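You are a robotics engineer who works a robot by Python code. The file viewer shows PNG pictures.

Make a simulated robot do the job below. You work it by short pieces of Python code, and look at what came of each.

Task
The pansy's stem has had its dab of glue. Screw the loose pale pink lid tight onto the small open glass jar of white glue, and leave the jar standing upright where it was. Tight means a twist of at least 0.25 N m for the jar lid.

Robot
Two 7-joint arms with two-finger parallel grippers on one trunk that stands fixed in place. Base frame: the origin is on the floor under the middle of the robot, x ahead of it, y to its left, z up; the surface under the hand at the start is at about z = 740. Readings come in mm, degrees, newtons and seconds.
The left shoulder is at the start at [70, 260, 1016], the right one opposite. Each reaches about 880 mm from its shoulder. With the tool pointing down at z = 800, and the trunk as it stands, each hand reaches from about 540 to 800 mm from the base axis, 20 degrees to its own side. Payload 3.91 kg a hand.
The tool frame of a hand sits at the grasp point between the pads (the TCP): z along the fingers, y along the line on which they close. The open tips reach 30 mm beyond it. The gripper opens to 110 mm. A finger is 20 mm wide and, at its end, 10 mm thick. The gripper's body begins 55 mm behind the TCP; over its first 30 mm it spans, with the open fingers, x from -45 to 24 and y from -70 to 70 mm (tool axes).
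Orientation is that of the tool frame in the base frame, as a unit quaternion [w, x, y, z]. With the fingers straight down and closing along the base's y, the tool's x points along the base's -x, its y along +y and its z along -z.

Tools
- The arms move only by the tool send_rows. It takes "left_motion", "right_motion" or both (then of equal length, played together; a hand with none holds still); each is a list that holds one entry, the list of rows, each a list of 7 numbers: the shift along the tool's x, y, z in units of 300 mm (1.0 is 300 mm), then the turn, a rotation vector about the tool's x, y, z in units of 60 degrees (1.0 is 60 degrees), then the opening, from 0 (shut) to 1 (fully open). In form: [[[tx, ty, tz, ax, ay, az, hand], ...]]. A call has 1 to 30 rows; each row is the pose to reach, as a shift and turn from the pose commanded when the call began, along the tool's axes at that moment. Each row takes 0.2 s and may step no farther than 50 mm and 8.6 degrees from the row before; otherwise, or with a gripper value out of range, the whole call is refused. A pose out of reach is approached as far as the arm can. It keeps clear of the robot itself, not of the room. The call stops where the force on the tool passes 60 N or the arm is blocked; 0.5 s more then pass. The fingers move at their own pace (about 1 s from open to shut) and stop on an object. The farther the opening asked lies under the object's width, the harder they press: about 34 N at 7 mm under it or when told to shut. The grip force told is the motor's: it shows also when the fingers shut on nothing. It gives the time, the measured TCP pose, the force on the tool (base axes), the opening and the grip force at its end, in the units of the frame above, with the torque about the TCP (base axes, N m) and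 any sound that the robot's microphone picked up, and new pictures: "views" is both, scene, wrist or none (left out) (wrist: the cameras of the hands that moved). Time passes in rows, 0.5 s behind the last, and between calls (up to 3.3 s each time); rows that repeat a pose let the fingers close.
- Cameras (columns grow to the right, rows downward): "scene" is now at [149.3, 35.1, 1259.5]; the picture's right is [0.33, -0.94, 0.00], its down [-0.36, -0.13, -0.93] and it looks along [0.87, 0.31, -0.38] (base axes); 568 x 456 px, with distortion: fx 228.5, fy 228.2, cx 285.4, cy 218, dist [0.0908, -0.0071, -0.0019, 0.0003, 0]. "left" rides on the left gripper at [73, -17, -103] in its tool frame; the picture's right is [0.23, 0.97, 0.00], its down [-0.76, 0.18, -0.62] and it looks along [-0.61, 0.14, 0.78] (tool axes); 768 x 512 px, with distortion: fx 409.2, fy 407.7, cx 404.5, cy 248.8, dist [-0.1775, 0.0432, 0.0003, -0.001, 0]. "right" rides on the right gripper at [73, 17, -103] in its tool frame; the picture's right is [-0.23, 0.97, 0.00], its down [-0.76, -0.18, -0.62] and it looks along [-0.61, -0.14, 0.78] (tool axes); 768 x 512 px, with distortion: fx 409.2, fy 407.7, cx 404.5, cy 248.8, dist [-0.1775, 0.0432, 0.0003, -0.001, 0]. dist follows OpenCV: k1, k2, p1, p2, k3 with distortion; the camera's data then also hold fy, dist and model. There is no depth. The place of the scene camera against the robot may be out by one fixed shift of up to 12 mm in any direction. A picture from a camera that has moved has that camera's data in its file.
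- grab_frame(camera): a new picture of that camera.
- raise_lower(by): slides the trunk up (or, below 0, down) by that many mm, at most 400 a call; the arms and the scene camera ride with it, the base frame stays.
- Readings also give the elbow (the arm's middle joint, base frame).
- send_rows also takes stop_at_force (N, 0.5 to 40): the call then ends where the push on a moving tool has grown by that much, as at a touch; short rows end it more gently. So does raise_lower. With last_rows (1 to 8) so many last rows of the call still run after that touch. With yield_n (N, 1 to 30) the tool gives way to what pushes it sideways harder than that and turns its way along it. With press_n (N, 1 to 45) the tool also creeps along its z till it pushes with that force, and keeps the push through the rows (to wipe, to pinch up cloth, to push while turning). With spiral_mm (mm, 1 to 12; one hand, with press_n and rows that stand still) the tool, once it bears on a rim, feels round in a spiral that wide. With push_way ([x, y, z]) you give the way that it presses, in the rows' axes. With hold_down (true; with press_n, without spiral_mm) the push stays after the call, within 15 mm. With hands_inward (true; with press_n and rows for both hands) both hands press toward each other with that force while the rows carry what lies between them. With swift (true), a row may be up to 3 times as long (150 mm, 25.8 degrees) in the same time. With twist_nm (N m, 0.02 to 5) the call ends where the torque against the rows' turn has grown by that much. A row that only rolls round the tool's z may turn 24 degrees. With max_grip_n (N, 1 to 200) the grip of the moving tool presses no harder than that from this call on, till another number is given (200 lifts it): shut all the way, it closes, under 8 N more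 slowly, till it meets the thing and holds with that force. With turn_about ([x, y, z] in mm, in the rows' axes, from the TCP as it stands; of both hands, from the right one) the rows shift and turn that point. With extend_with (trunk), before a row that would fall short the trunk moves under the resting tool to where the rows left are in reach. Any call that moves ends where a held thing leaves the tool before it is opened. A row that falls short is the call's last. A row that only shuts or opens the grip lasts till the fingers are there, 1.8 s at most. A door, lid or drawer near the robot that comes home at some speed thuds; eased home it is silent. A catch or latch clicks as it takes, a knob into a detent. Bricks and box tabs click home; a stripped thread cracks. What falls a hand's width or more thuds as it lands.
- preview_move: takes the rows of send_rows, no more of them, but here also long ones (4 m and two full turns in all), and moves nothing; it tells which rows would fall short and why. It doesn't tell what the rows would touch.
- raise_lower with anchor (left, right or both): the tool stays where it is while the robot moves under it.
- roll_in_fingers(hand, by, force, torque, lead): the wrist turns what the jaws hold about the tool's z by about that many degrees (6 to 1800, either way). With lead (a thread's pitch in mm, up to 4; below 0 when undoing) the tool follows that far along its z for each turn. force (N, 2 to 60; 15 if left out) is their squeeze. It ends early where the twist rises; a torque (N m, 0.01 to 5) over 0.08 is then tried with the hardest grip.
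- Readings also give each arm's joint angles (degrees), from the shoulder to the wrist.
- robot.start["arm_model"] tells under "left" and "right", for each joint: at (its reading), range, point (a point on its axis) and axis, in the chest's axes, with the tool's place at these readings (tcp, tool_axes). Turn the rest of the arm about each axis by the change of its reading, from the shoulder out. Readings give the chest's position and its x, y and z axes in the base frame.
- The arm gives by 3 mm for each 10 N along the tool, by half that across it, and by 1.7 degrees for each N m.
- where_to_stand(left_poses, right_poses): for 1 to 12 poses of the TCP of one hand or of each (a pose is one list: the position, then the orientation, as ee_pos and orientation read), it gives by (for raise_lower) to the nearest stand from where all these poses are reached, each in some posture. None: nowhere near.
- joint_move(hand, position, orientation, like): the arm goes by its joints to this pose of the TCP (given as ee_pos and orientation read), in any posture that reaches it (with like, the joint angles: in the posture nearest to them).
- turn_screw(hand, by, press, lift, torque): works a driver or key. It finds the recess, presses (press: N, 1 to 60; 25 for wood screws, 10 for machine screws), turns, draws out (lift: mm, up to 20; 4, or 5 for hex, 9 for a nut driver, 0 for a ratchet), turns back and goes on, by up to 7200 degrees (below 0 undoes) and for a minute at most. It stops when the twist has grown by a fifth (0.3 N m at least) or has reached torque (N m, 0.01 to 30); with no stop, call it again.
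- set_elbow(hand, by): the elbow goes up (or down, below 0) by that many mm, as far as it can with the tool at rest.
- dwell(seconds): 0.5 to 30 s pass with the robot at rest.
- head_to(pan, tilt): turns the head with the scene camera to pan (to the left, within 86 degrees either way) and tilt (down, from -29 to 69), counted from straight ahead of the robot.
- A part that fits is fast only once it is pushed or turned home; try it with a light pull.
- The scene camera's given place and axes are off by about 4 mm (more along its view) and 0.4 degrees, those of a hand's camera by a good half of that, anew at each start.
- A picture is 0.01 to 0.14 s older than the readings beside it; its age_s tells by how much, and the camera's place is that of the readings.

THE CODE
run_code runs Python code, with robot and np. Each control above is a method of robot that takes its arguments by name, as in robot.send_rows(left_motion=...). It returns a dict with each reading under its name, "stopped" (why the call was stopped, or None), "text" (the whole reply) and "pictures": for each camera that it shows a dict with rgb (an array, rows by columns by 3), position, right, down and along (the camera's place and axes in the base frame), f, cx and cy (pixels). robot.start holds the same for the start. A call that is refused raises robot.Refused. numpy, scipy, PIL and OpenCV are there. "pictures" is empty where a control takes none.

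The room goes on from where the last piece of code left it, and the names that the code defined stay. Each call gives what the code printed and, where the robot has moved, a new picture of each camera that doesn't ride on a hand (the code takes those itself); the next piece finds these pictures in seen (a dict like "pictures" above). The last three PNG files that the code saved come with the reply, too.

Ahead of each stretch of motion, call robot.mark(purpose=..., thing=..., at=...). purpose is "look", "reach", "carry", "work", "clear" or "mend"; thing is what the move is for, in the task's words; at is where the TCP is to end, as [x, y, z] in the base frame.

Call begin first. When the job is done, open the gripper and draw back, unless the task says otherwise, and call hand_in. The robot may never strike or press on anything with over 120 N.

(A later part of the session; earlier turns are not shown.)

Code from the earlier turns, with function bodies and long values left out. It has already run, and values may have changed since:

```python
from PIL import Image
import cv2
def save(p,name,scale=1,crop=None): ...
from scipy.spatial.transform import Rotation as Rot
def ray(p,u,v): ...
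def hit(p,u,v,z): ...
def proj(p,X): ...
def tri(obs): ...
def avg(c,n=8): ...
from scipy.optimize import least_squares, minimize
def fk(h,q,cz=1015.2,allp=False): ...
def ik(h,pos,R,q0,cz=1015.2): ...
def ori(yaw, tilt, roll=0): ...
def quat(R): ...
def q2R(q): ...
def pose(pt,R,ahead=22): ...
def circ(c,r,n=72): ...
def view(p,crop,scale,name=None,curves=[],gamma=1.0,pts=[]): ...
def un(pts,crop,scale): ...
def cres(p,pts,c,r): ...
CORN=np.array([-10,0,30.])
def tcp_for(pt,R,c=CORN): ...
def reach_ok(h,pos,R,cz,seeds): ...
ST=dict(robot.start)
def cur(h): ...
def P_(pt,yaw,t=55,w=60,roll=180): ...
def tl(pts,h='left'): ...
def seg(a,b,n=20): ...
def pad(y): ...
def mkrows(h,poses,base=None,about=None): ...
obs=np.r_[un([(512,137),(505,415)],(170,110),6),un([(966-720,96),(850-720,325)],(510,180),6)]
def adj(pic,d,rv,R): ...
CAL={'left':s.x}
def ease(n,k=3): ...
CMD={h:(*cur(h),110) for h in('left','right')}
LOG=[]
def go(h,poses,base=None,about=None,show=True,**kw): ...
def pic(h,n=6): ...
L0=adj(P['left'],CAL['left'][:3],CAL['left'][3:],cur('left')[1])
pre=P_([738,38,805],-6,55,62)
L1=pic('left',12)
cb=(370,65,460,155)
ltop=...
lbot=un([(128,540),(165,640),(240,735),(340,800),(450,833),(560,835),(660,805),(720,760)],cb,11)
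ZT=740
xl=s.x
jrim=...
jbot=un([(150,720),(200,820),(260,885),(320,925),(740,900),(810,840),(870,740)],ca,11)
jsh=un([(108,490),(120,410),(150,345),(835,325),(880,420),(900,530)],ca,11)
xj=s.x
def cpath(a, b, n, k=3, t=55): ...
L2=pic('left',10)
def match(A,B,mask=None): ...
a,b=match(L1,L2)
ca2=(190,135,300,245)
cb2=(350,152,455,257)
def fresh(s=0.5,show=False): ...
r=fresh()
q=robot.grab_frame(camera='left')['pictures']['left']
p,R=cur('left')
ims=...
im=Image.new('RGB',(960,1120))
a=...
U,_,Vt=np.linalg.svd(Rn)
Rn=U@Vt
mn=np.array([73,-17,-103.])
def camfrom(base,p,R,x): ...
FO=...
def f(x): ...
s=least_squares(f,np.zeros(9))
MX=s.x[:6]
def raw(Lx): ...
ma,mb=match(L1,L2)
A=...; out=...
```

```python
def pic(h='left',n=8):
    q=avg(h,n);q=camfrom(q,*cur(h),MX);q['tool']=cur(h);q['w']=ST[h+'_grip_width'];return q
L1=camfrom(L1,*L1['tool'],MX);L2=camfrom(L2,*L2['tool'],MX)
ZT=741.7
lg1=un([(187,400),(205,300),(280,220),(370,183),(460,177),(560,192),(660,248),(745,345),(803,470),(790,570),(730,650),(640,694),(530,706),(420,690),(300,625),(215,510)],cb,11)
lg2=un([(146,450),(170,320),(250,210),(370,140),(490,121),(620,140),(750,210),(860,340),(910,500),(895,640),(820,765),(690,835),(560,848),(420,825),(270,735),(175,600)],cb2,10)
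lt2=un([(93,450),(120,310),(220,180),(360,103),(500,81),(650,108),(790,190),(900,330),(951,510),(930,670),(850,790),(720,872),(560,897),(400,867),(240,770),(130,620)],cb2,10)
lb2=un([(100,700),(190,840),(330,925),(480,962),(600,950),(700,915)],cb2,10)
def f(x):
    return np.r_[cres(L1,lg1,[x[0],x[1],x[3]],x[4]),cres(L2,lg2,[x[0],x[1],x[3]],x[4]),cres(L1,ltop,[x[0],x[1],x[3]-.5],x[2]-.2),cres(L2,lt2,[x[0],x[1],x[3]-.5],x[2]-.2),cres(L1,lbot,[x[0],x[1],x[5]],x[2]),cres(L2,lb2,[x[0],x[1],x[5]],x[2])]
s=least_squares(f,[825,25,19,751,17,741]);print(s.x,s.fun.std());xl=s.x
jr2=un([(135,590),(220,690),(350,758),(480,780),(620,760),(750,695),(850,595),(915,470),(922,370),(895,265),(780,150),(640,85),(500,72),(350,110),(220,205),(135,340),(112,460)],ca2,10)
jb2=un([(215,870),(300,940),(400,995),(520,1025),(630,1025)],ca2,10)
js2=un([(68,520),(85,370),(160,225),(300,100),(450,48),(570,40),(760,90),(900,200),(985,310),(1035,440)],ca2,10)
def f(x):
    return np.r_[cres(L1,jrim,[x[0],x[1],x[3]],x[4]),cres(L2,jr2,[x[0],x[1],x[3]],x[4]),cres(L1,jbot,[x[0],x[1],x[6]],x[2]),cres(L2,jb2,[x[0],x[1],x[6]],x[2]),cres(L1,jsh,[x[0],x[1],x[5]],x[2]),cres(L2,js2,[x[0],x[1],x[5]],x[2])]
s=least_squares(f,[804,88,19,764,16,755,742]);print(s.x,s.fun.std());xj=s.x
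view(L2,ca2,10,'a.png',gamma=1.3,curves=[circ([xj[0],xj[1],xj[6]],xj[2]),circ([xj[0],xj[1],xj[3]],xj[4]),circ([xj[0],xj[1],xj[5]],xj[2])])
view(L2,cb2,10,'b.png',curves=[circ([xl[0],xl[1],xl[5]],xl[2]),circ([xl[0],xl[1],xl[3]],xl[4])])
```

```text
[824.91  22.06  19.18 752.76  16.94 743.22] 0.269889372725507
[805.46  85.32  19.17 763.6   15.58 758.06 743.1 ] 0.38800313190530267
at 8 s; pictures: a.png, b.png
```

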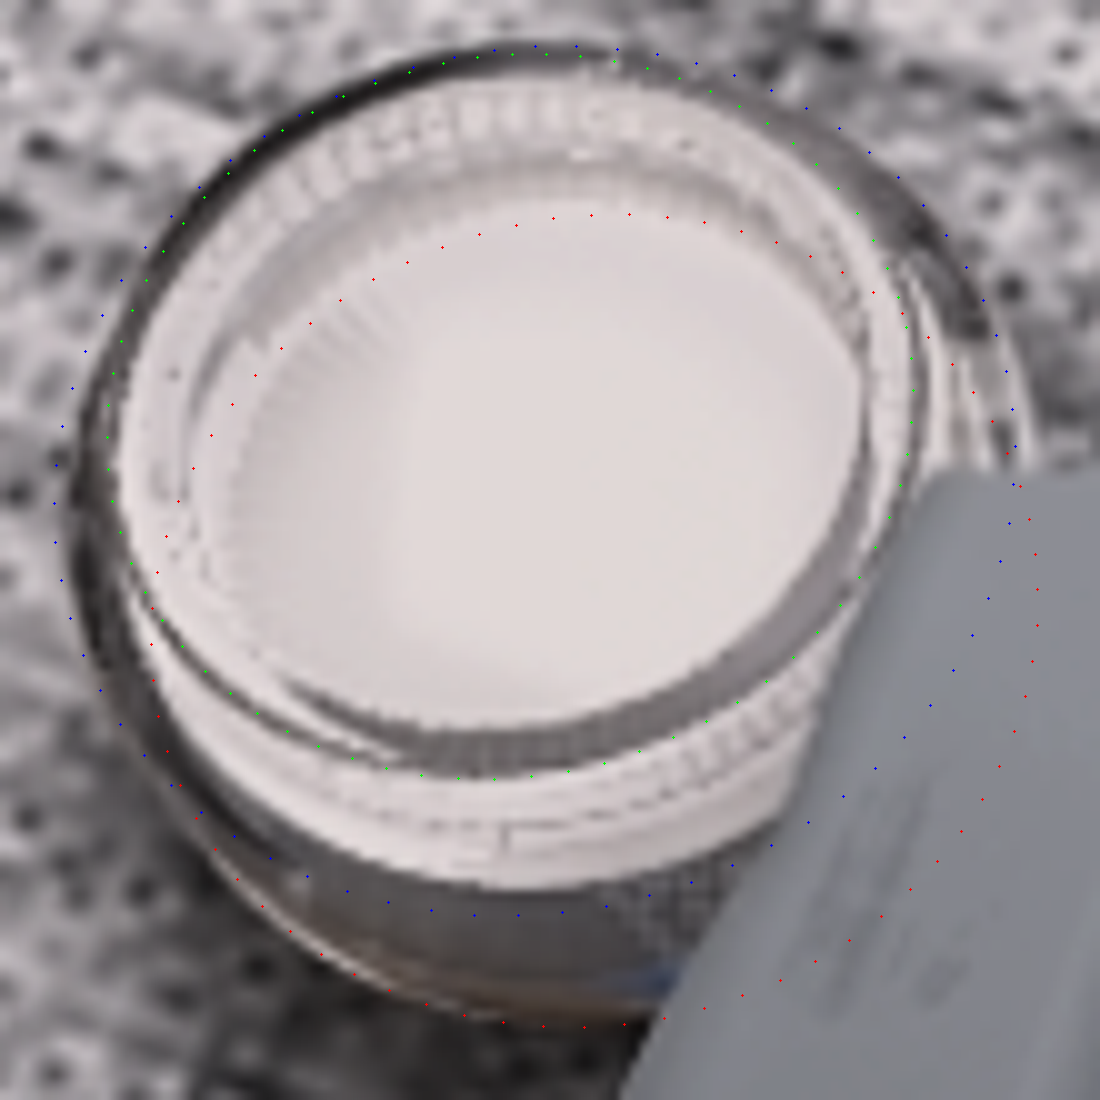

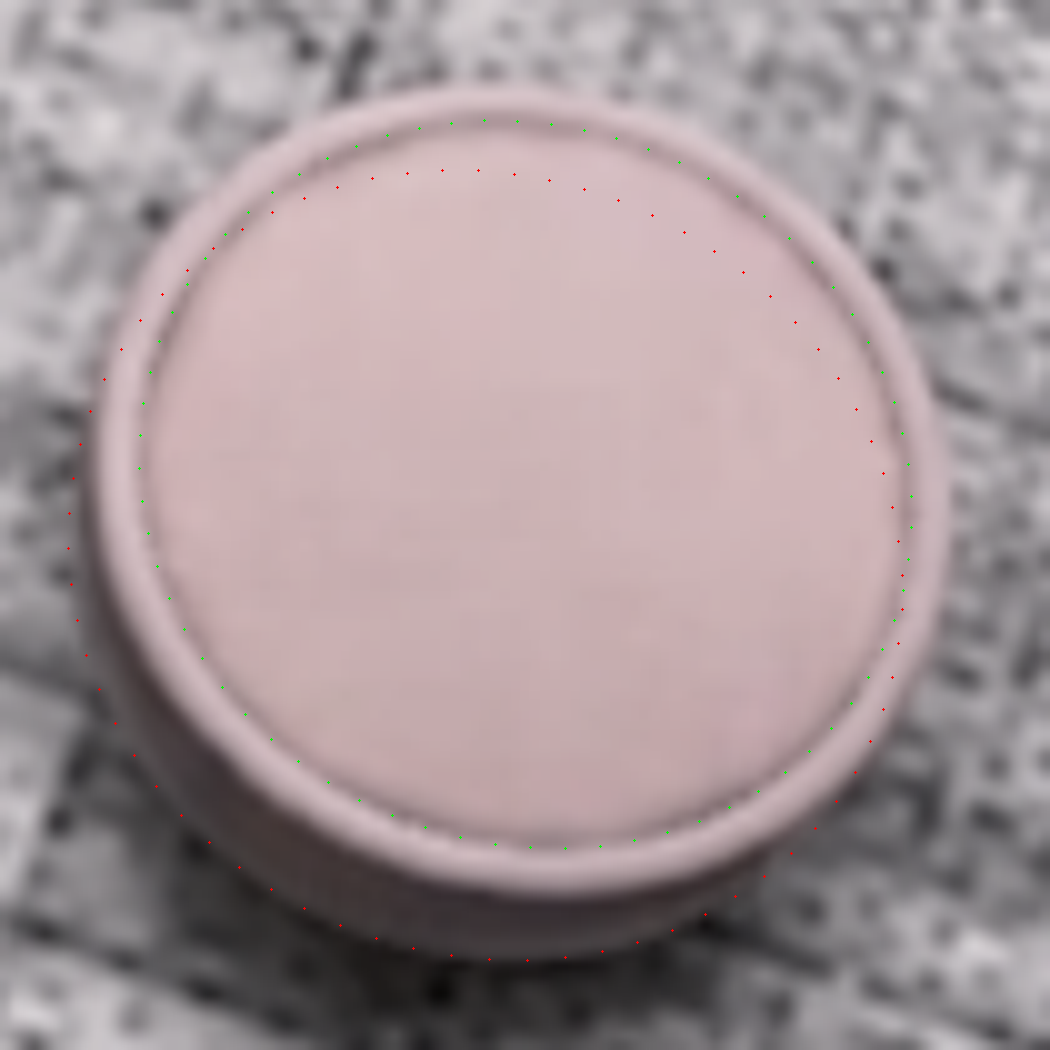

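```python
LID=np.array([824.9,22.1]);JAR=np.array([805.5,85.3])
def hd(y): return np.array([np.cos(np.radians(y)),np.sin(np.radians(y))])
def brief(r,h='left'):
    print('t',r['t'],'stopped',r['stopped'],'F',r[h+'_wrist_force'],'M',r[h+'_moment'],'w',r[h+'_grip_width'],'gf',r[h+'_grip_force'],'q',r[h+'_joint angles'],'elbow',r[h+'_elbow'])
    known=('t:','left_','right_','trunk travel','chest ','head pan','left joints allow','right joints allow')
    for l in r['text'].splitlines():
        if not l.startswith(known): print('  >',l)
tgt=np.r_[LID+1.0*hd(10)+[1.9,-0.1],744.0]
robot.mark(purpose='reach',thing='pale pink lid',at=[float(v) for v in P_(tgt,10)[0]])
r=go('left',cpath(([816,23.5,768],10,49),(tgt,10,49),6,2),show=False,stop_at_force=5);brief(r)
L3=pic()
view(L3,(280,130,540,300),5,'l.png',curves=[circ([xl[0],xl[1],xl[5]],xl[2]),circ([xl[0],xl[1],xl[3]],xl[4])])
```

```text
err [-1.53 -0.6  -0.3 ] [-0.38  0.09  0.16] corner [826.21  21.45 743.65]
t 10.2 stopped None F [-0.3, -0.7, 0.3] M [0.0, -0.02, 0.03] w 47.7 gf 0.1 q [88.7, -14.3, -117.6, 32.7, -46.6, -26.5, -30.3] elbow [430.9, 141.0, 991.8]
at 10 s; pictures: scene, l.png
```

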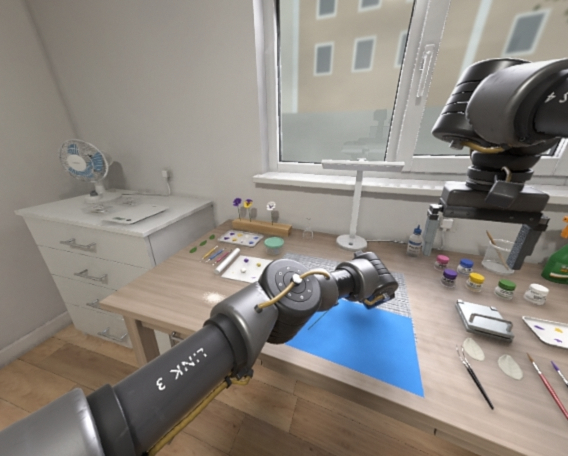

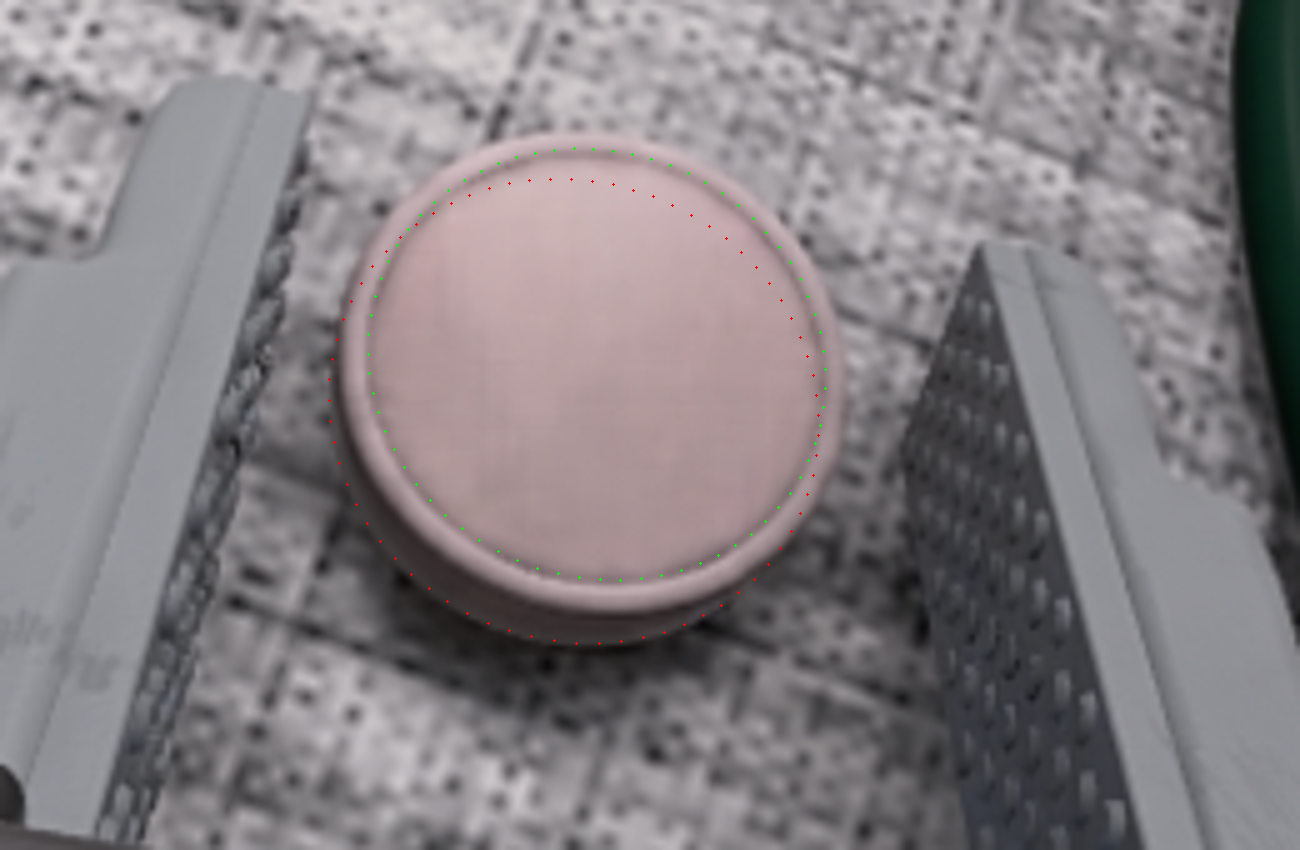

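```python
from scipy.ndimage import map_coordinates, gaussian_filter
def fit_lid(p,c0,z,rg=16.94,rng=1.6,free_z=False):
    # dark groove on the lid's top
    g=gaussian_filter(p['rgb'].astype(float).mean(2),0.6);c=np.array(c0,float);r=rg
    for it,rr in enumerate((rng,1.0,0.8)):
        pts=[]
        for a in np.linspace(0,2*np.pi,72,endpoint=False):
            rs=np.arange(r-rr-.8,r+rr+.81,.1);X=np.c_[c[0]+rs*np.cos(a),c[1]+rs*np.sin(a),z+0*rs]
            uv=proj(p,X);v=map_coordinates(g,[uv[:,1],uv[:,0]],order=1)
            sc=np.minimum(v[:-16],v[16:])-v[8:-8];i=sc.argmax()
            if sc[i]>1.5: pts.append(X[i+8])
        pts=np.array(pts)
        s=least_squares(lambda x:np.linalg.norm(pts[:,:2]-x[:2],axis=1)-x[2],[*c,r],loss='soft_l1',f_scale=.15);c=s.x[:2];r=s.x[2]
    return c,r,len(pts),np.median(abs(s.fun)),proj(p,pts)
FL=[fit_lid(Lx,LID,752.5) for Lx in (L1,L2,L3)]
for x in FL: print(x[:4])
s=least_squares(lambda x:np.concatenate([cres(Lx,F[4],x[:3],x[3]) for Lx,F in zip((L1,L2,L3),FL)]),[825,22,752,17],loss='soft_l1',f_scale=.2);print(s.x)
p,R,_=CMD['left']
r=go('left',[(p,R,0)],show=False);brief(r)
L4=pic();F4=fit_lid(L4,LID+[0,-.6],752.5);print(F4[:4])
view(L4,(280,130,540,300),5,'l.png',curves=[circ([*F4[0],752.5],F4[1])])
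```

```text
(array([825.25,  22.25]), np.float64(16.605813794866034), 72, np.float64(0.011739856630349266))
(array([825.25,  22.04]), np.float64(16.64057916351148), 72, np.float64(0.05000171705390066))
(array([824.9 ,  22.02]), np.float64(16.630303688481703), 72, np.float64(0.09521598838371403))
[825.06  22.12 752.65  16.61]
err [-1.83 -0.4   0.  ] [-0.12  0.11  0.16] corner [825.89  21.77 743.96]
t 11.7 stopped None F [1.1, 0.2, -0.2] M [-0.01, 0.0, -0.02] w 37.4 gf 33.7 q [88.7, -14.4, -117.6, 32.5, -46.8, -26.5, -30.4] elbow [430.3, 135.7, 994.6]
(array([824.64,  21.82]), np.float64(16.625630704381738), 72, np.float64(0.04998074759579474))
at 12 s; pictures: scene, l.png
```

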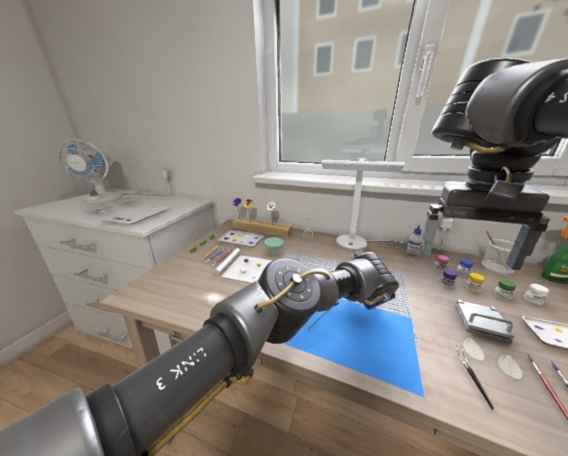

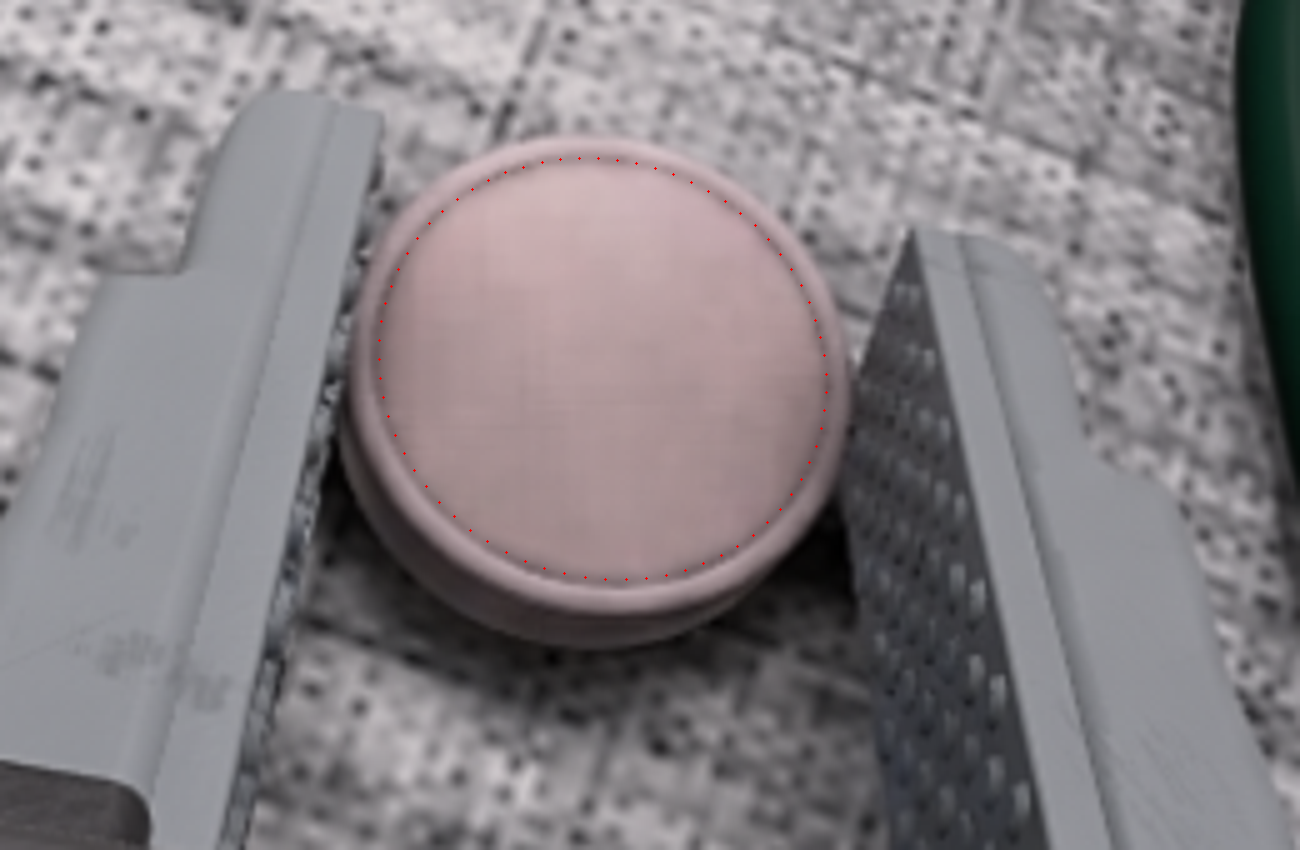

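```python
view(L4,(130,140,330,300),6,'a.png',gamma=1.0,curves=[circ([xj[0],xj[1],xj[6]],xj[2]),circ([xj[0],xj[1],xj[3]],xj[4]),circ([xj[0],xj[1],xj[5]],xj[2])])
p,R=cur('left');LT=R.T@(np.r_[F4[0],752.6]-p);LN=R.T@np.array([0,0,1.]);print('lid top in tool',LT,LN)
Y0=40
a0=tgt.copy();a1=np.r_[JAR+1.2*hd(Y0)+[1.0,0.3],770.5]
path=[]
for s in ease(12,3):
    b=(1-s)**3*a0+3*(1-s)**2*s*(a0+[0,0,42])+3*(1-s)*s*s*(np.r_[a0[:2]*.6+a1[:2]*.4,783])+s**3*a1
    u=np.linalg.norm(b[:2]-a0[:2])/np.linalg.norm(a1[:2]-a0[:2])
    path.append(P_(b,10+(Y0-10)*u,55,0));print(b,round(u,2))
test=path+[P_([806.5,86.5,757],y) for y in (40,20,0,-20,-40,-60,-65,-70,-75,-40,0,30,40)]
pv=robot.preview_move(left_motion=[mkrows('left',test,CMD['left'][:2])]);print(pv['text'])
if 'every row' in pv['text']:
    robot.mark(purpose='carry',thing='pale pink lid onto the glue jar',at=[float(v) for v in P_(np.r_[a1[:2],760],Y0)[0]])
    r=go('left',path,show=False);brief(r)
    L5=pic();p,R=cur('left');c=p+R@LT;F5=fit_lid(L5,c[:2],c[2]);print(c,F5[:4])
    view(L5,(280,130,540,300),5,'l.png',curves=[circ([*F5[0],c[2]],F5[1]),circ([xj[0],xj[1],xj[6]],xj[2]),circ([xj[0],xj[1],xj[5]],xj[2])])
```

```text
lid top in tool [-3.64 -0.26 24.02] [ 0.82  0.   -0.58]
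[827.76  22.26 748.05] 0.0
[827.54  22.93 755.29] 0.01
[826.84  25.15 764.08] 0.05
[825.7   28.76 770.61] 0.1
[824.14  33.68 775.07] 0.18
[822.18  39.83 777.69] 0.28
[819.87  47.13 778.67] 0.39
[817.21  55.52 778.23] 0.52
[814.23  64.9  776.58] 0.67
[810.96  75.21 773.93] 0.83
[808.63  82.56 771.72] 0.94
[807.42  86.37 770.5 ] 1.0
left hand would fall short: row 21 (row 21: the arm is stretched; short by 2.0 mm and 3.0 degrees; another posture of the arm reaches the last pose; with extend_with the robot looks for a place from which the rows are in reach)
at 12 s; pictures: scene, a.png
```

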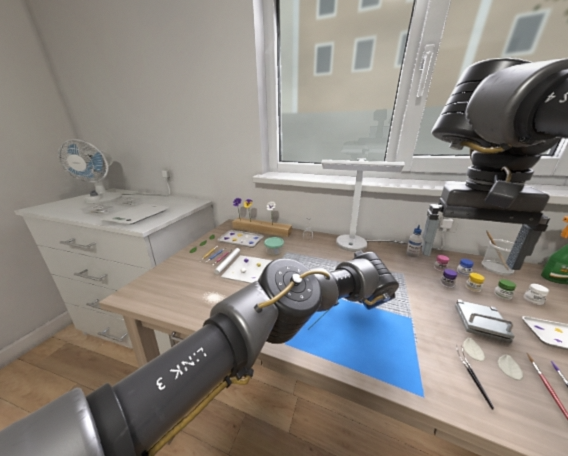

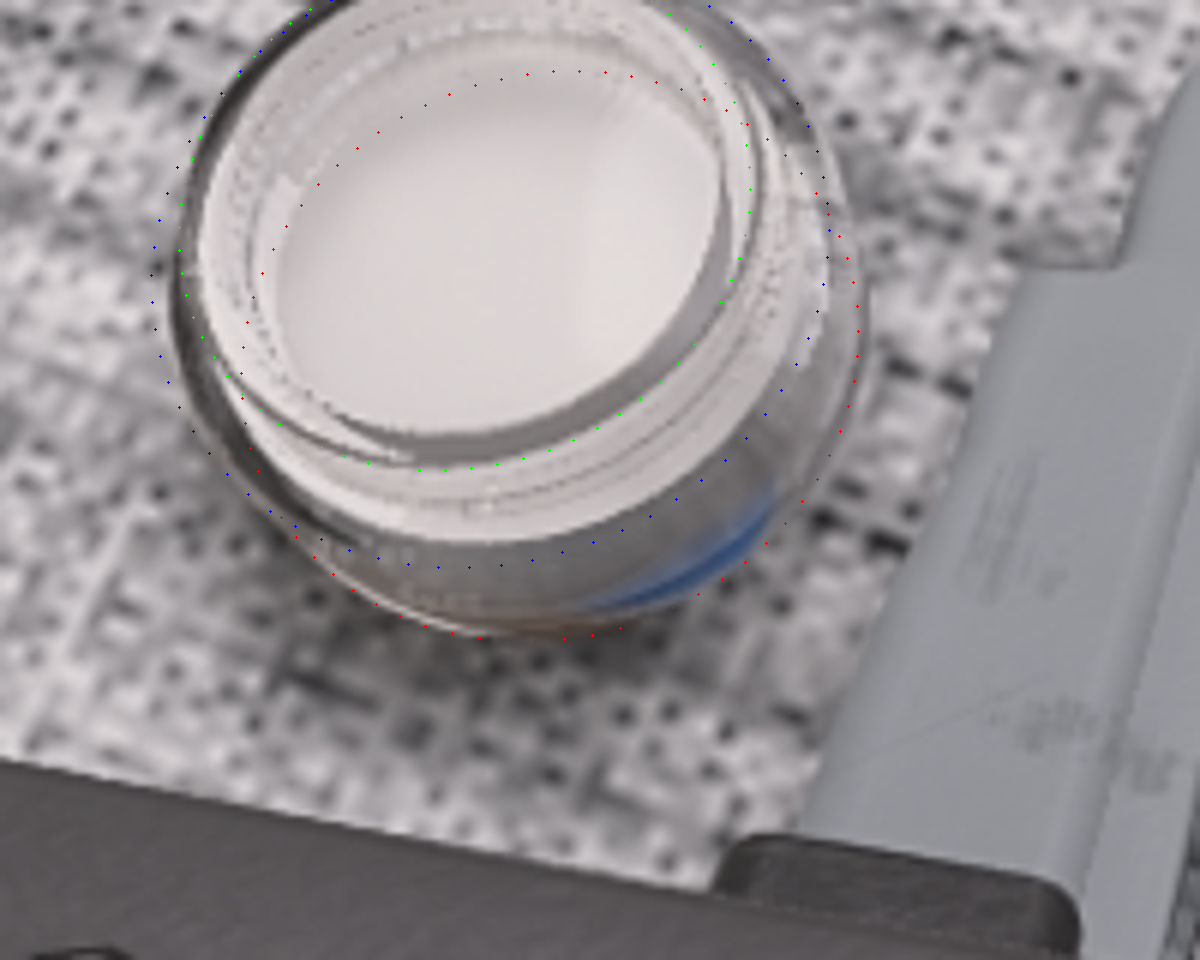

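```python
c4=(130,140,330,300)
jr4=un([(225,378),(280,428),(350,460),(440,469),(530,455),(610,420),(690,355),(745,270),(762,180),(752,110),(196,240),(210,150),(260,65)],c4,6)
jb4=un([(335,580),(400,617),(480,637),(560,633),(640,613),(720,575),(790,515),(845,430)],c4,6)
js4=un([(168,280),(185,170),(235,75),(310,5),(185,380),(780,60),(835,170)],c4,6)
def f(x):
    o=[]
    for Lx,a,b,c in ((L1,jrim,jbot,jsh),(L2,jr2,jb2,js2),(L4,jr4,jb4,js4)):
        o+=cres(Lx,a,[x[0],x[1],x[3]],x[4])+cres(Lx,b,[x[0],x[1],x[6]],x[2])+cres(Lx,c,[x[0],x[1],x[5]],x[2])
    return np.array(o)
s=least_squares(f,xj,loss='soft_l1',f_scale=.3);print(s.x,s.fun.std());xj=s.x;JAR=xj[:2].copy()
a1=np.r_[JAR+1.2*hd(Y0)+[1.0,0.3],771.5]
path=[]
for s in ease(12,3):
    b=(1-s)**3*a0+3*(1-s)**2*s*(a0+[0,0,42])+3*(1-s)*s*s*(np.r_[a0[:2]*.6+a1[:2]*.4,785])+s**3*a1
    u=np.linalg.norm(b[:2]-a0[:2])/np.linalg.norm(a1[:2]-a0[:2])
    path.append(P_(b,10+(Y0-10)*u,55,0))
robot.mark(purpose='carry',thing='pale pink lid onto the glue jar',at=[float(v) for v in P_(np.r_[a1[:2],760],Y0)[0]])
r=go('left',path,show=False);brief(r)
L5=pic();p,R=cur('left');c=p+R@LT;F5=fit_lid(L5,c[:2],c[2]);print(c,F5[:4])
view(L5,(280,130,540,300),5,'l.png',curves=[circ([*F5[0],c[2]],F5[1]),circ([xj[0],xj[1],xj[6]],xj[2]),circ([xj[0],xj[1],xj[5]],xj[2])])
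```

```text
[805.85  85.41  19.33 763.    15.72 757.29 742.88] 0.39965801355528896
err [-0.74  1.23  0.5 ] [0.08 0.15 0.02] corner [806.96  87.75 771.98]
t 14.6 stopped None F [0.2, -0.2, 0.2] M [0.03, -0.02, 0.02] w 37.5 gf 34.1 q [83.2, -21.5, -74.4, 5.6, -37.7, -62.8, -59.0] elbow [407.8, 91.8, 983.1]
[805.86  87.13 780.62] (array([805.97,  86.99]), np.float64(16.63632140286835), 64, np.float64(0.07496931141145957))
at 15 s; pictures: scene, l.png
```

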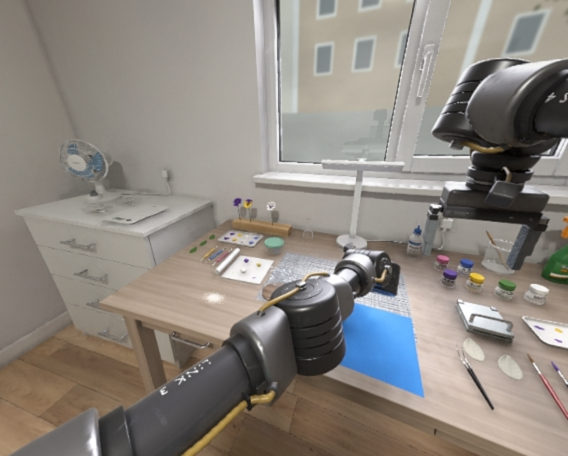

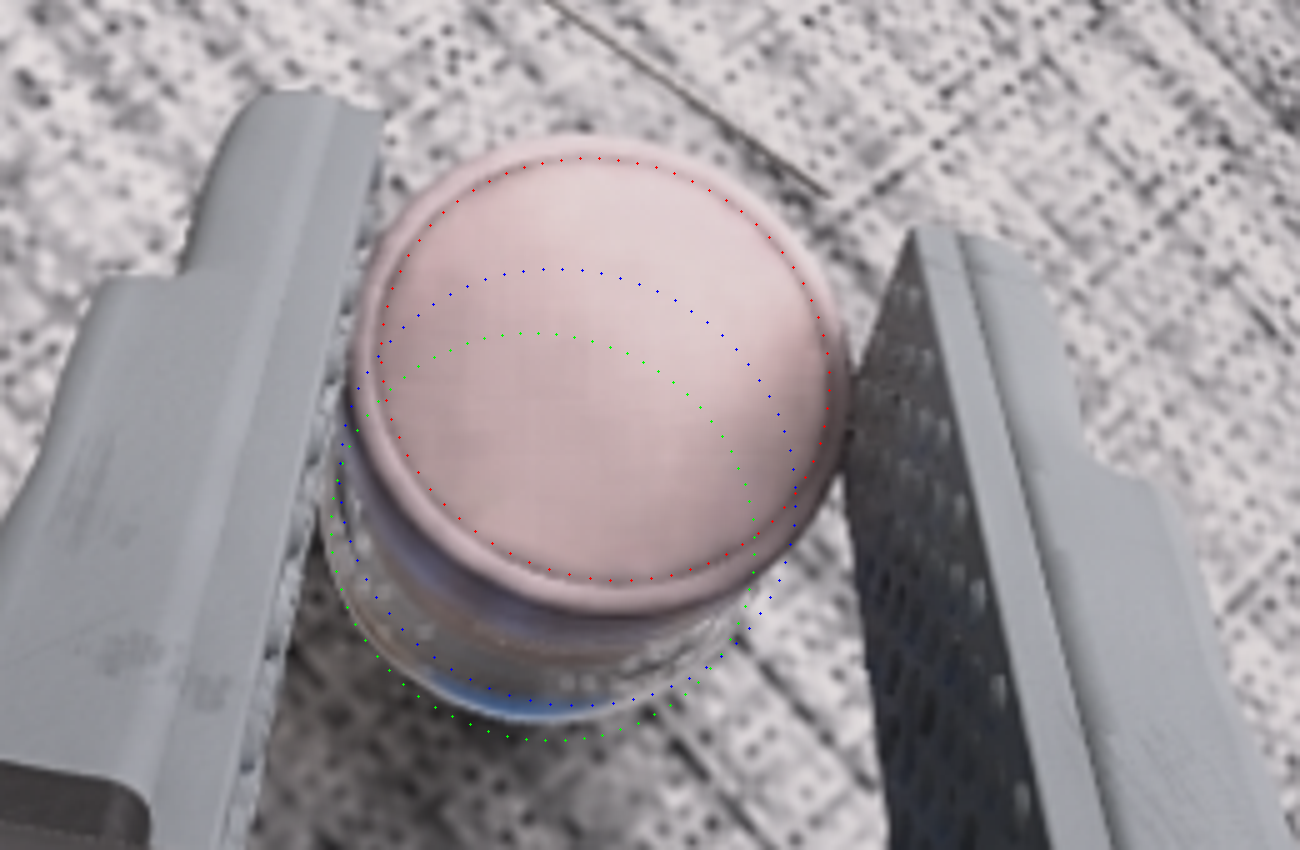

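```python
sift=cv2.SIFT_create(5000)
def feats(p):
    k,d=sift.detectAndCompute(cv2.cvtColor(p['rgb'],cv2.COLOR_RGB2GRAY),None);return np.array([x.pt for x in k])-.25,d
MAP=[]
def addmap(p):
    k,d=feats(p);X=np.array([hit(p,u,v,ZT) for u,v in k]);MAP.append((X,d,k))
def locate(p,verbose=True):
    k,d=feats(p);Xs=[];us=[]
    for X,dm,km in MAP:
        for m,n in cv2.BFMatcher().knnMatch(d,dm,k=2):
            if m.distance<.75*n.distance: Xs.append(X[m.trainIdx]);us.append(k[m.queryIdx])
    Xs=np.array(Xs);us=np.array(us)
    ok=(np.linalg.norm(proj(p,Xs)-us,axis=1)<30)&(us[:,1]<250+0.14*us[:,0]);Xs=Xs[ok];us=us[ok]
    p0,R0_=p['tool']
    def tp(x): return p0+x[:3],Rot.from_rotvec(np.radians(x[3:])).as_matrix()@R0_
    fn=lambda x:(proj(camfrom(p,*tp(x),MX),Xs)-us).ravel()
    s=least_squares(fn,np.zeros(6),loss='soft_l1',f_scale=.5);s=least_squares(fn,s.x,loss='cauchy',f_scale=.4)
    q=camfrom(p,*tp(s.x),MX);q['tool']=tp(s.x);q['read']=p['tool'];q['corr']=s.x
    if verbose: print('locate',len(us),'corr',s.x,'res',round(np.median(abs(s.fun)),2))
    return q
addmap(L2)
L1c=locate(L1);L4c=locate(L4);addmap(L1c);addmap(L4c)
L5c=locate(L5)
c5=(280,130,540,300)
jb5=un([(321,520),(335,590),(375,650),(440,700),(520,722),(590,718),(660,690),(720,645)],c5,5)
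def f(x):
    o=[]
    for Lx,a,b,c in ((L1c,jrim,jbot,jsh),(L2,jr2,jb2,js2),(L4c,jr4,jb4,js4),(L5c,[],jb5,[])):
        o+=cres(Lx,a,[x[0],x[1],x[3]],x[4])+cres(Lx,b,[x[0],x[1],x[6]],x[2])+cres(Lx,c,[x[0],x[1],x[5]],x[2])
    return np.array(o)
s=least_squares(f,xj,loss='soft_l1',f_scale=.3);print(s.x,s.fun.std(),s.fun[-8:]);xj=s.x;JAR=xj[:2].copy();JAR0=JAR.copy()
p,R=L5c['tool'];c=p+R@LT;F5=fit_lid(L5c,c[:2],c[2]);print(c,F5[:4],R@LN*57.3)
view(L5c,c5,5,'l.png',curves=[circ([*F5[0],c[2]],F5[1]),circ([xj[0],xj[1],xj[6]],xj[2]),circ([xj[0],xj[1],xj[5]],xj[2])])
```

```text
locate 979 corr [-0.2   0.34 -0.01 -0.18 -0.02 -0.1 ] res 0.1
locate 2291 corr [-0.26 -0.04  0.49 -0.   -0.01  0.02] res 0.05
locate 3962 corr [-0.38 -1.4  -0.38 -0.15  0.19 -0.03] res 0.08
[805.66  85.38  19.38 763.15  15.68 757.43 743.22] 0.36840966042243484 [ 0.23  0.4   0.23  0.18 -0.06 -0.15 -0.11  0.7 ]
[805.43  85.68 780.17] (array([805.53,  85.52]), np.float64(16.620212128811403), 64, np.float64(0.08238243669903866)) [ 0.31 -0.09 57.3 ]
at 15 s; pictures: l.png
```

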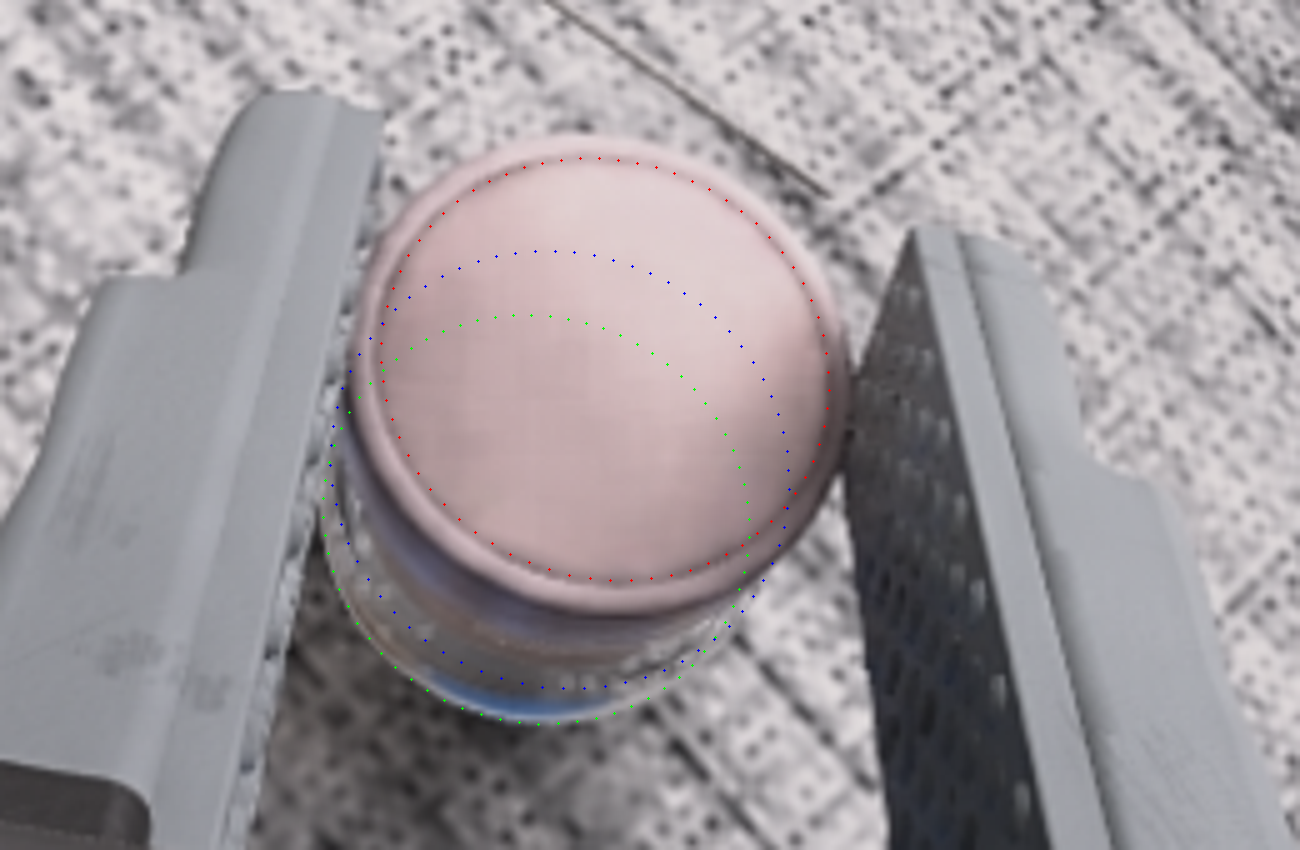

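```python
def state(name='l.png',held=True,z=None):
    L=locate(pic());p,R=L['tool'];c=p+R@LT
    zz=c[2] if z is None else z
    c0=c[:2] if held else JAR
    F=fit_lid(L,c0,zz,rng=2.0)
    # height from the groove's known radius, tilt from its shape
    s=least_squares(lambda x:cres(L,F[4],x,16.62),[*F[0],zz],loss='soft_l1',f_scale=.15)
    print('lid by tool',c,'lid seen',s.x,'n',F[2],'res',round(F[3],2),'corner',p+R@CORN,'tool tilt',(R@LN*57.3)[:2],'yaw',round(np.degrees(np.arctan2(R[1,2],R[0,2])),1))
    L['lid']=s.x
    if name: view(L,c5,5,name,curves=[circ(s.x,16.62),circ([*JAR0,xj[6]],xj[2])])
    return L
def axis_torque(r,h='left',pt=None):
    p,R=cur(h);d=R@LT if pt is None else np.array(pt)-p
    return np.array(r[h+'_moment'])-np.cross(d/1000,r[h+'_wrist_force'])
zs=771.5-np.cumsum([2,2.5,2,1.5,1.2,1,1,1,1,1,1,1])
r=go('left',[P_(np.r_[a1[:2]+[.1,-.1],z],Y0,55,0) for z in zs],show=False,stop_at_force=4);brief(r)
L6=state();print(axis_torque(r))
```

```text
err [-1.14  0.63  6.7 ] [0.08 0.15 0.02] corner [806.66  87.05 761.98]
t 16.9 stopped stopped in row 9 (left hand): the force on the tool changed by as much as was asked; the commanded pose now lies on the row's line, as far along as the tool got F [-0.1, 0.2, 0.0] M [-0.01, -0.02, 0.03] w 37.5 gf 33.9 q [79.5, -16.0, -69.5, 18.3, -33.7, -71.6, -62.9] elbow [421.7, 129.0, 961.4]
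  > stopped in row 9 (left hand): the force on the tool changed by as much as was asked; the commanded pose now lies on the row's line, as far along as the tool got
locate 4422 corr [ 0.41 -0.69 -0.07 -0.1   0.08 -0.1 ] res 0.08
lid by tool [805.97  85.68 770.51] lid seen [806.04  85.54 770.52] n 63 res 0.09 corner [807.05  86.28 761.86] tool tilt [ 0.21 -0.14] yaw 40.0
[-0.01 -0.02  0.03]
at 17 s; pictures: scene, l.png
```

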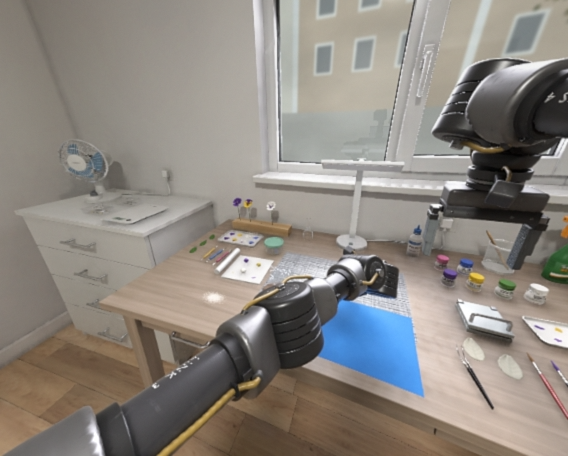

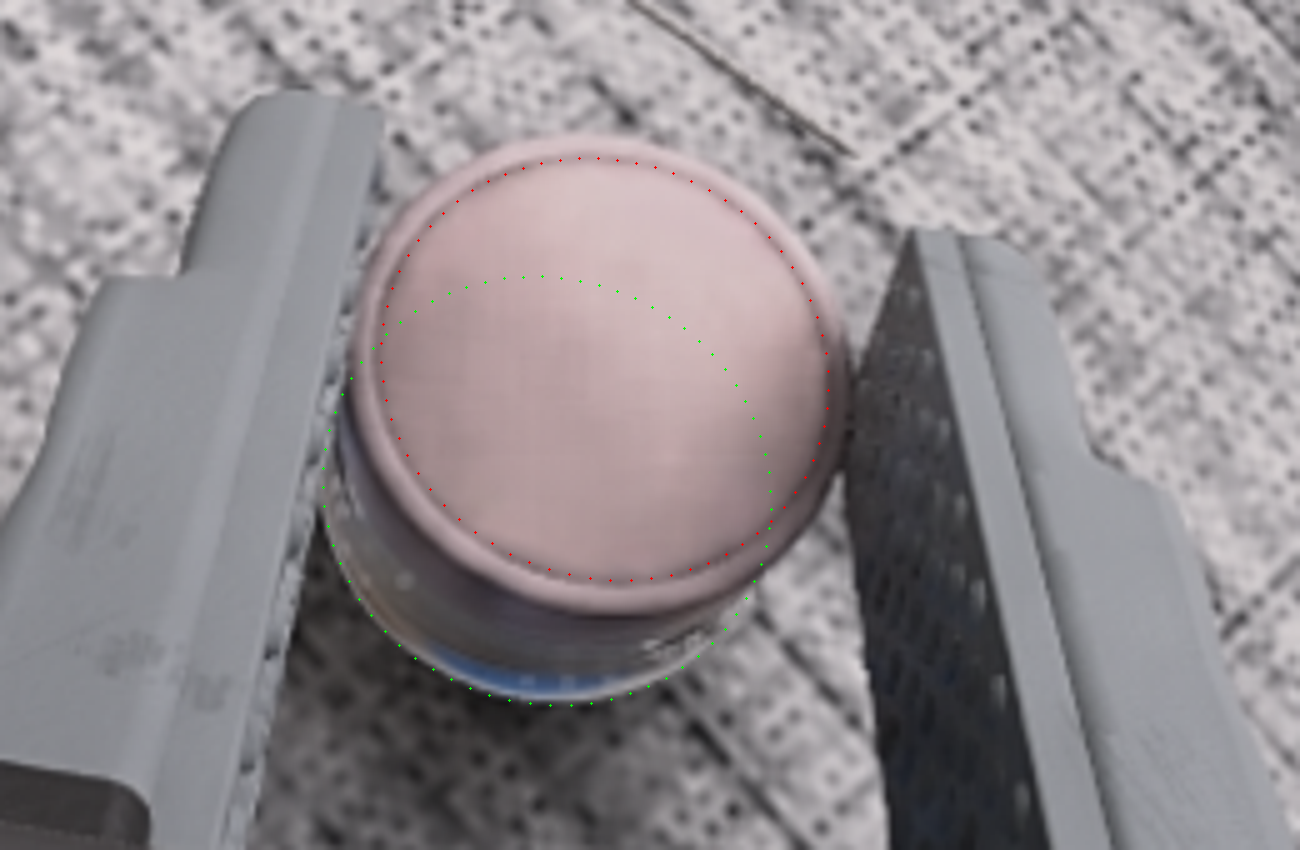

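```python
CMD['left']=P_(np.r_[a1[:2]+[.1,-.1],761.7],Y0,55,0)
def stroke(by,n,press,twist,k=3,hold=True,tail=0,head=0,shift=(0,0),about=None):
    p,R,_=CMD['left'];ab=LT if about is None else about;c=p+R@ab;ps=[]
    for s in [0]*head+list(ease(n,k))+[1]*tail:
        Rz=Rot.from_euler('z',-by*s,degrees=True).as_matrix();ps.append((c+np.r_[shift,0]*s-Rz@R@ab,Rz@R,0))
    kw=dict(press_n=press,push_way=[float(v) for v in R.T@[0,0,-1]],twist_nm=twist)
    if hold: kw['hold_down']=True
    r=go('left',ps,about=ab,show=False,**kw);brief(r);print('torque about lid',axis_torque(r)*100,'Ncm');return r
robot.mark(purpose='work',thing='screw the pale pink lid onto the glue jar',at=[float(v) for v in P_(np.r_[JAR,760],-62)[0]])
r=stroke(102,19,12,0.3,head=2,tail=2)
L7=state()
```

```text
err [-2.56 -1.09  0.1 ] [-0.52 -0.45  0.13] corner [804.78  83.26 762.02]
t 22.0 stopped None F [-0.1, -0.4, 11.2] M [-0.65, -0.43, 0.11] w 37.5 gf 33.9 q [85.0, 13.7, -98.4, 36.7, -29.1, 33.6, -109.7] elbow [443.8, 318.3, 974.4]
torque about lid [-46.93 -33.48  11.5 ] Ncm
locate 371 corr [ 0.64 -0.66 -0.37  0.01 -0.32 -0.  ] res 0.22
lid by tool [805.08  83.9  770.32] lid seen [805.34  84.48 771.35] n 72 res 0.09 corner [805.55  82.6  761.7 ] tool tilt [-0.91  0.58] yaw -61.6
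at 25 s; pictures: scene, l.png
```

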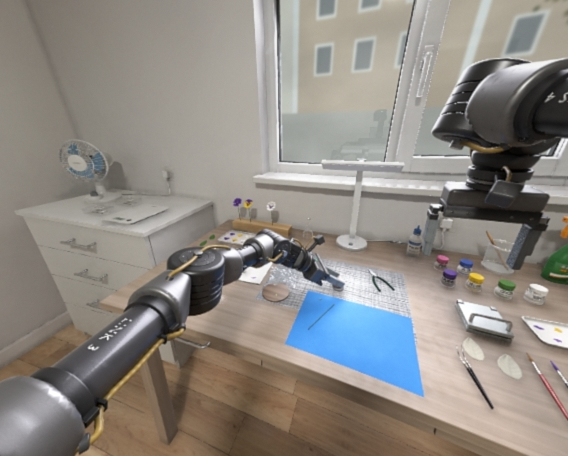

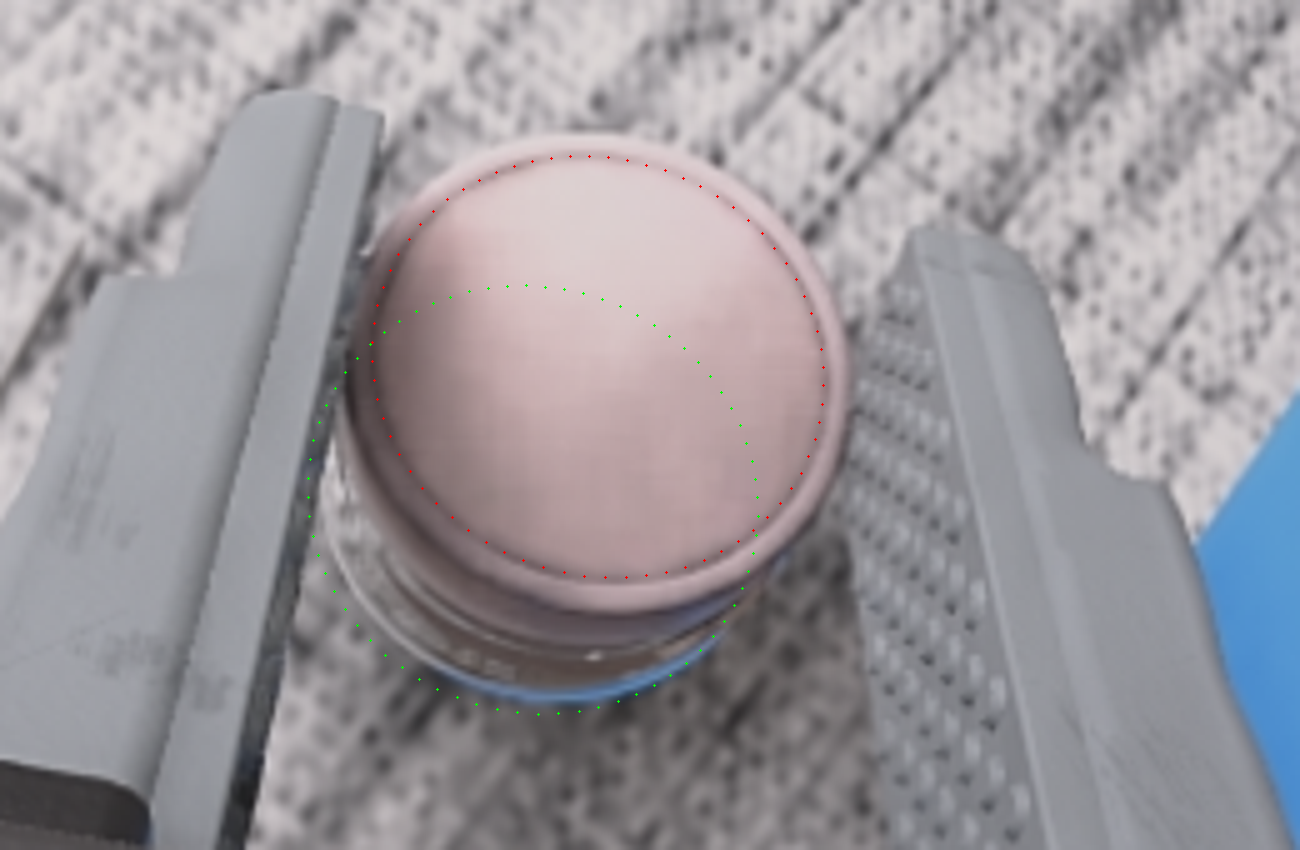

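```python
print(r['text'])
r=fresh(1.0);brief(r);print(axis_torque(r)*100)
S=avg('scene',10);view(S,(295,245,375,305),14,'s.png')
L7=state();save(L7,'a.png',1.8)
```

```text
t: 22.0
left_ee_pos: [795.7, 100.1, 787.2]
left_orientation: [0.239, 0.758, -0.455, 0.401]
left_wrist_force: [-0.1, -0.4, 11.2]
left_mean force: [1.02, -0.79, 11.58]
left_still pressing with: 12
left_moment: [-0.65, -0.43, 0.11]
left_grip_width: 37.5
left_grip_force: 33.9
left_joint angles: [85.0, 13.7, -98.4, 36.7, -29.1, 33.6, -109.7]
left_elbow: [443.8, 318.3, 974.4]
right_ee_pos: [615.1, -145.4, 1046.7]
right_orientation: [0.0, 0.0, 1.0, 0.0]
right_wrist_force: [0.4, 0.5, 0.7]
right_mean force: [0.15, 0.01, -0.04]
right_moment: [0.01, -0.02, 0.02]
right_grip_width: 109.8
right_grip_force: 0.1
right_joint angles: [131.6, -7.9, -146.4, 46.7, -83.5, 70.1, 125.6]
right_elbow: [366.2, -191.3, 1247.4]
left joints allow a turn about the tool's z of: [110.0, -300.0]
trunk travel left (down, up): [-526.0, 414.0]
chest position: [-1.2, 0.0, 1014.6]
chest axes: [[1.0, 0.0, 0.0012], [0.0, 1.0, 0.0003], [-0.0012, -0.0003, 1.0]]
head pan, tilt: [19.4, 22.3]
t 30.1 stopped None F [2.4, -1.5, 5.3] M [0.36, 0.25, -0.08] w 37.5 gf 33.9 q [84.9, 13.6, -98.5, 36.4, -28.9, 33.8, -109.7] elbow [443.8, 318.3, 974.4]
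[ 46.73  33.58 -10.43]
locate 233 corr [ 0.15 -1.57 -0.1   0.16 -0.11  0.02] res 0.24
lid by tool [805.3  83.9 769.8] lid seen [805.6   84.37 771.1 ] n 72 res 0.1 corner [805.78  82.6  761.17] tool tilt [-0.93  0.56] yaw -61.5
at 38 s; pictures: scene, s.png, l.png, a.png
```

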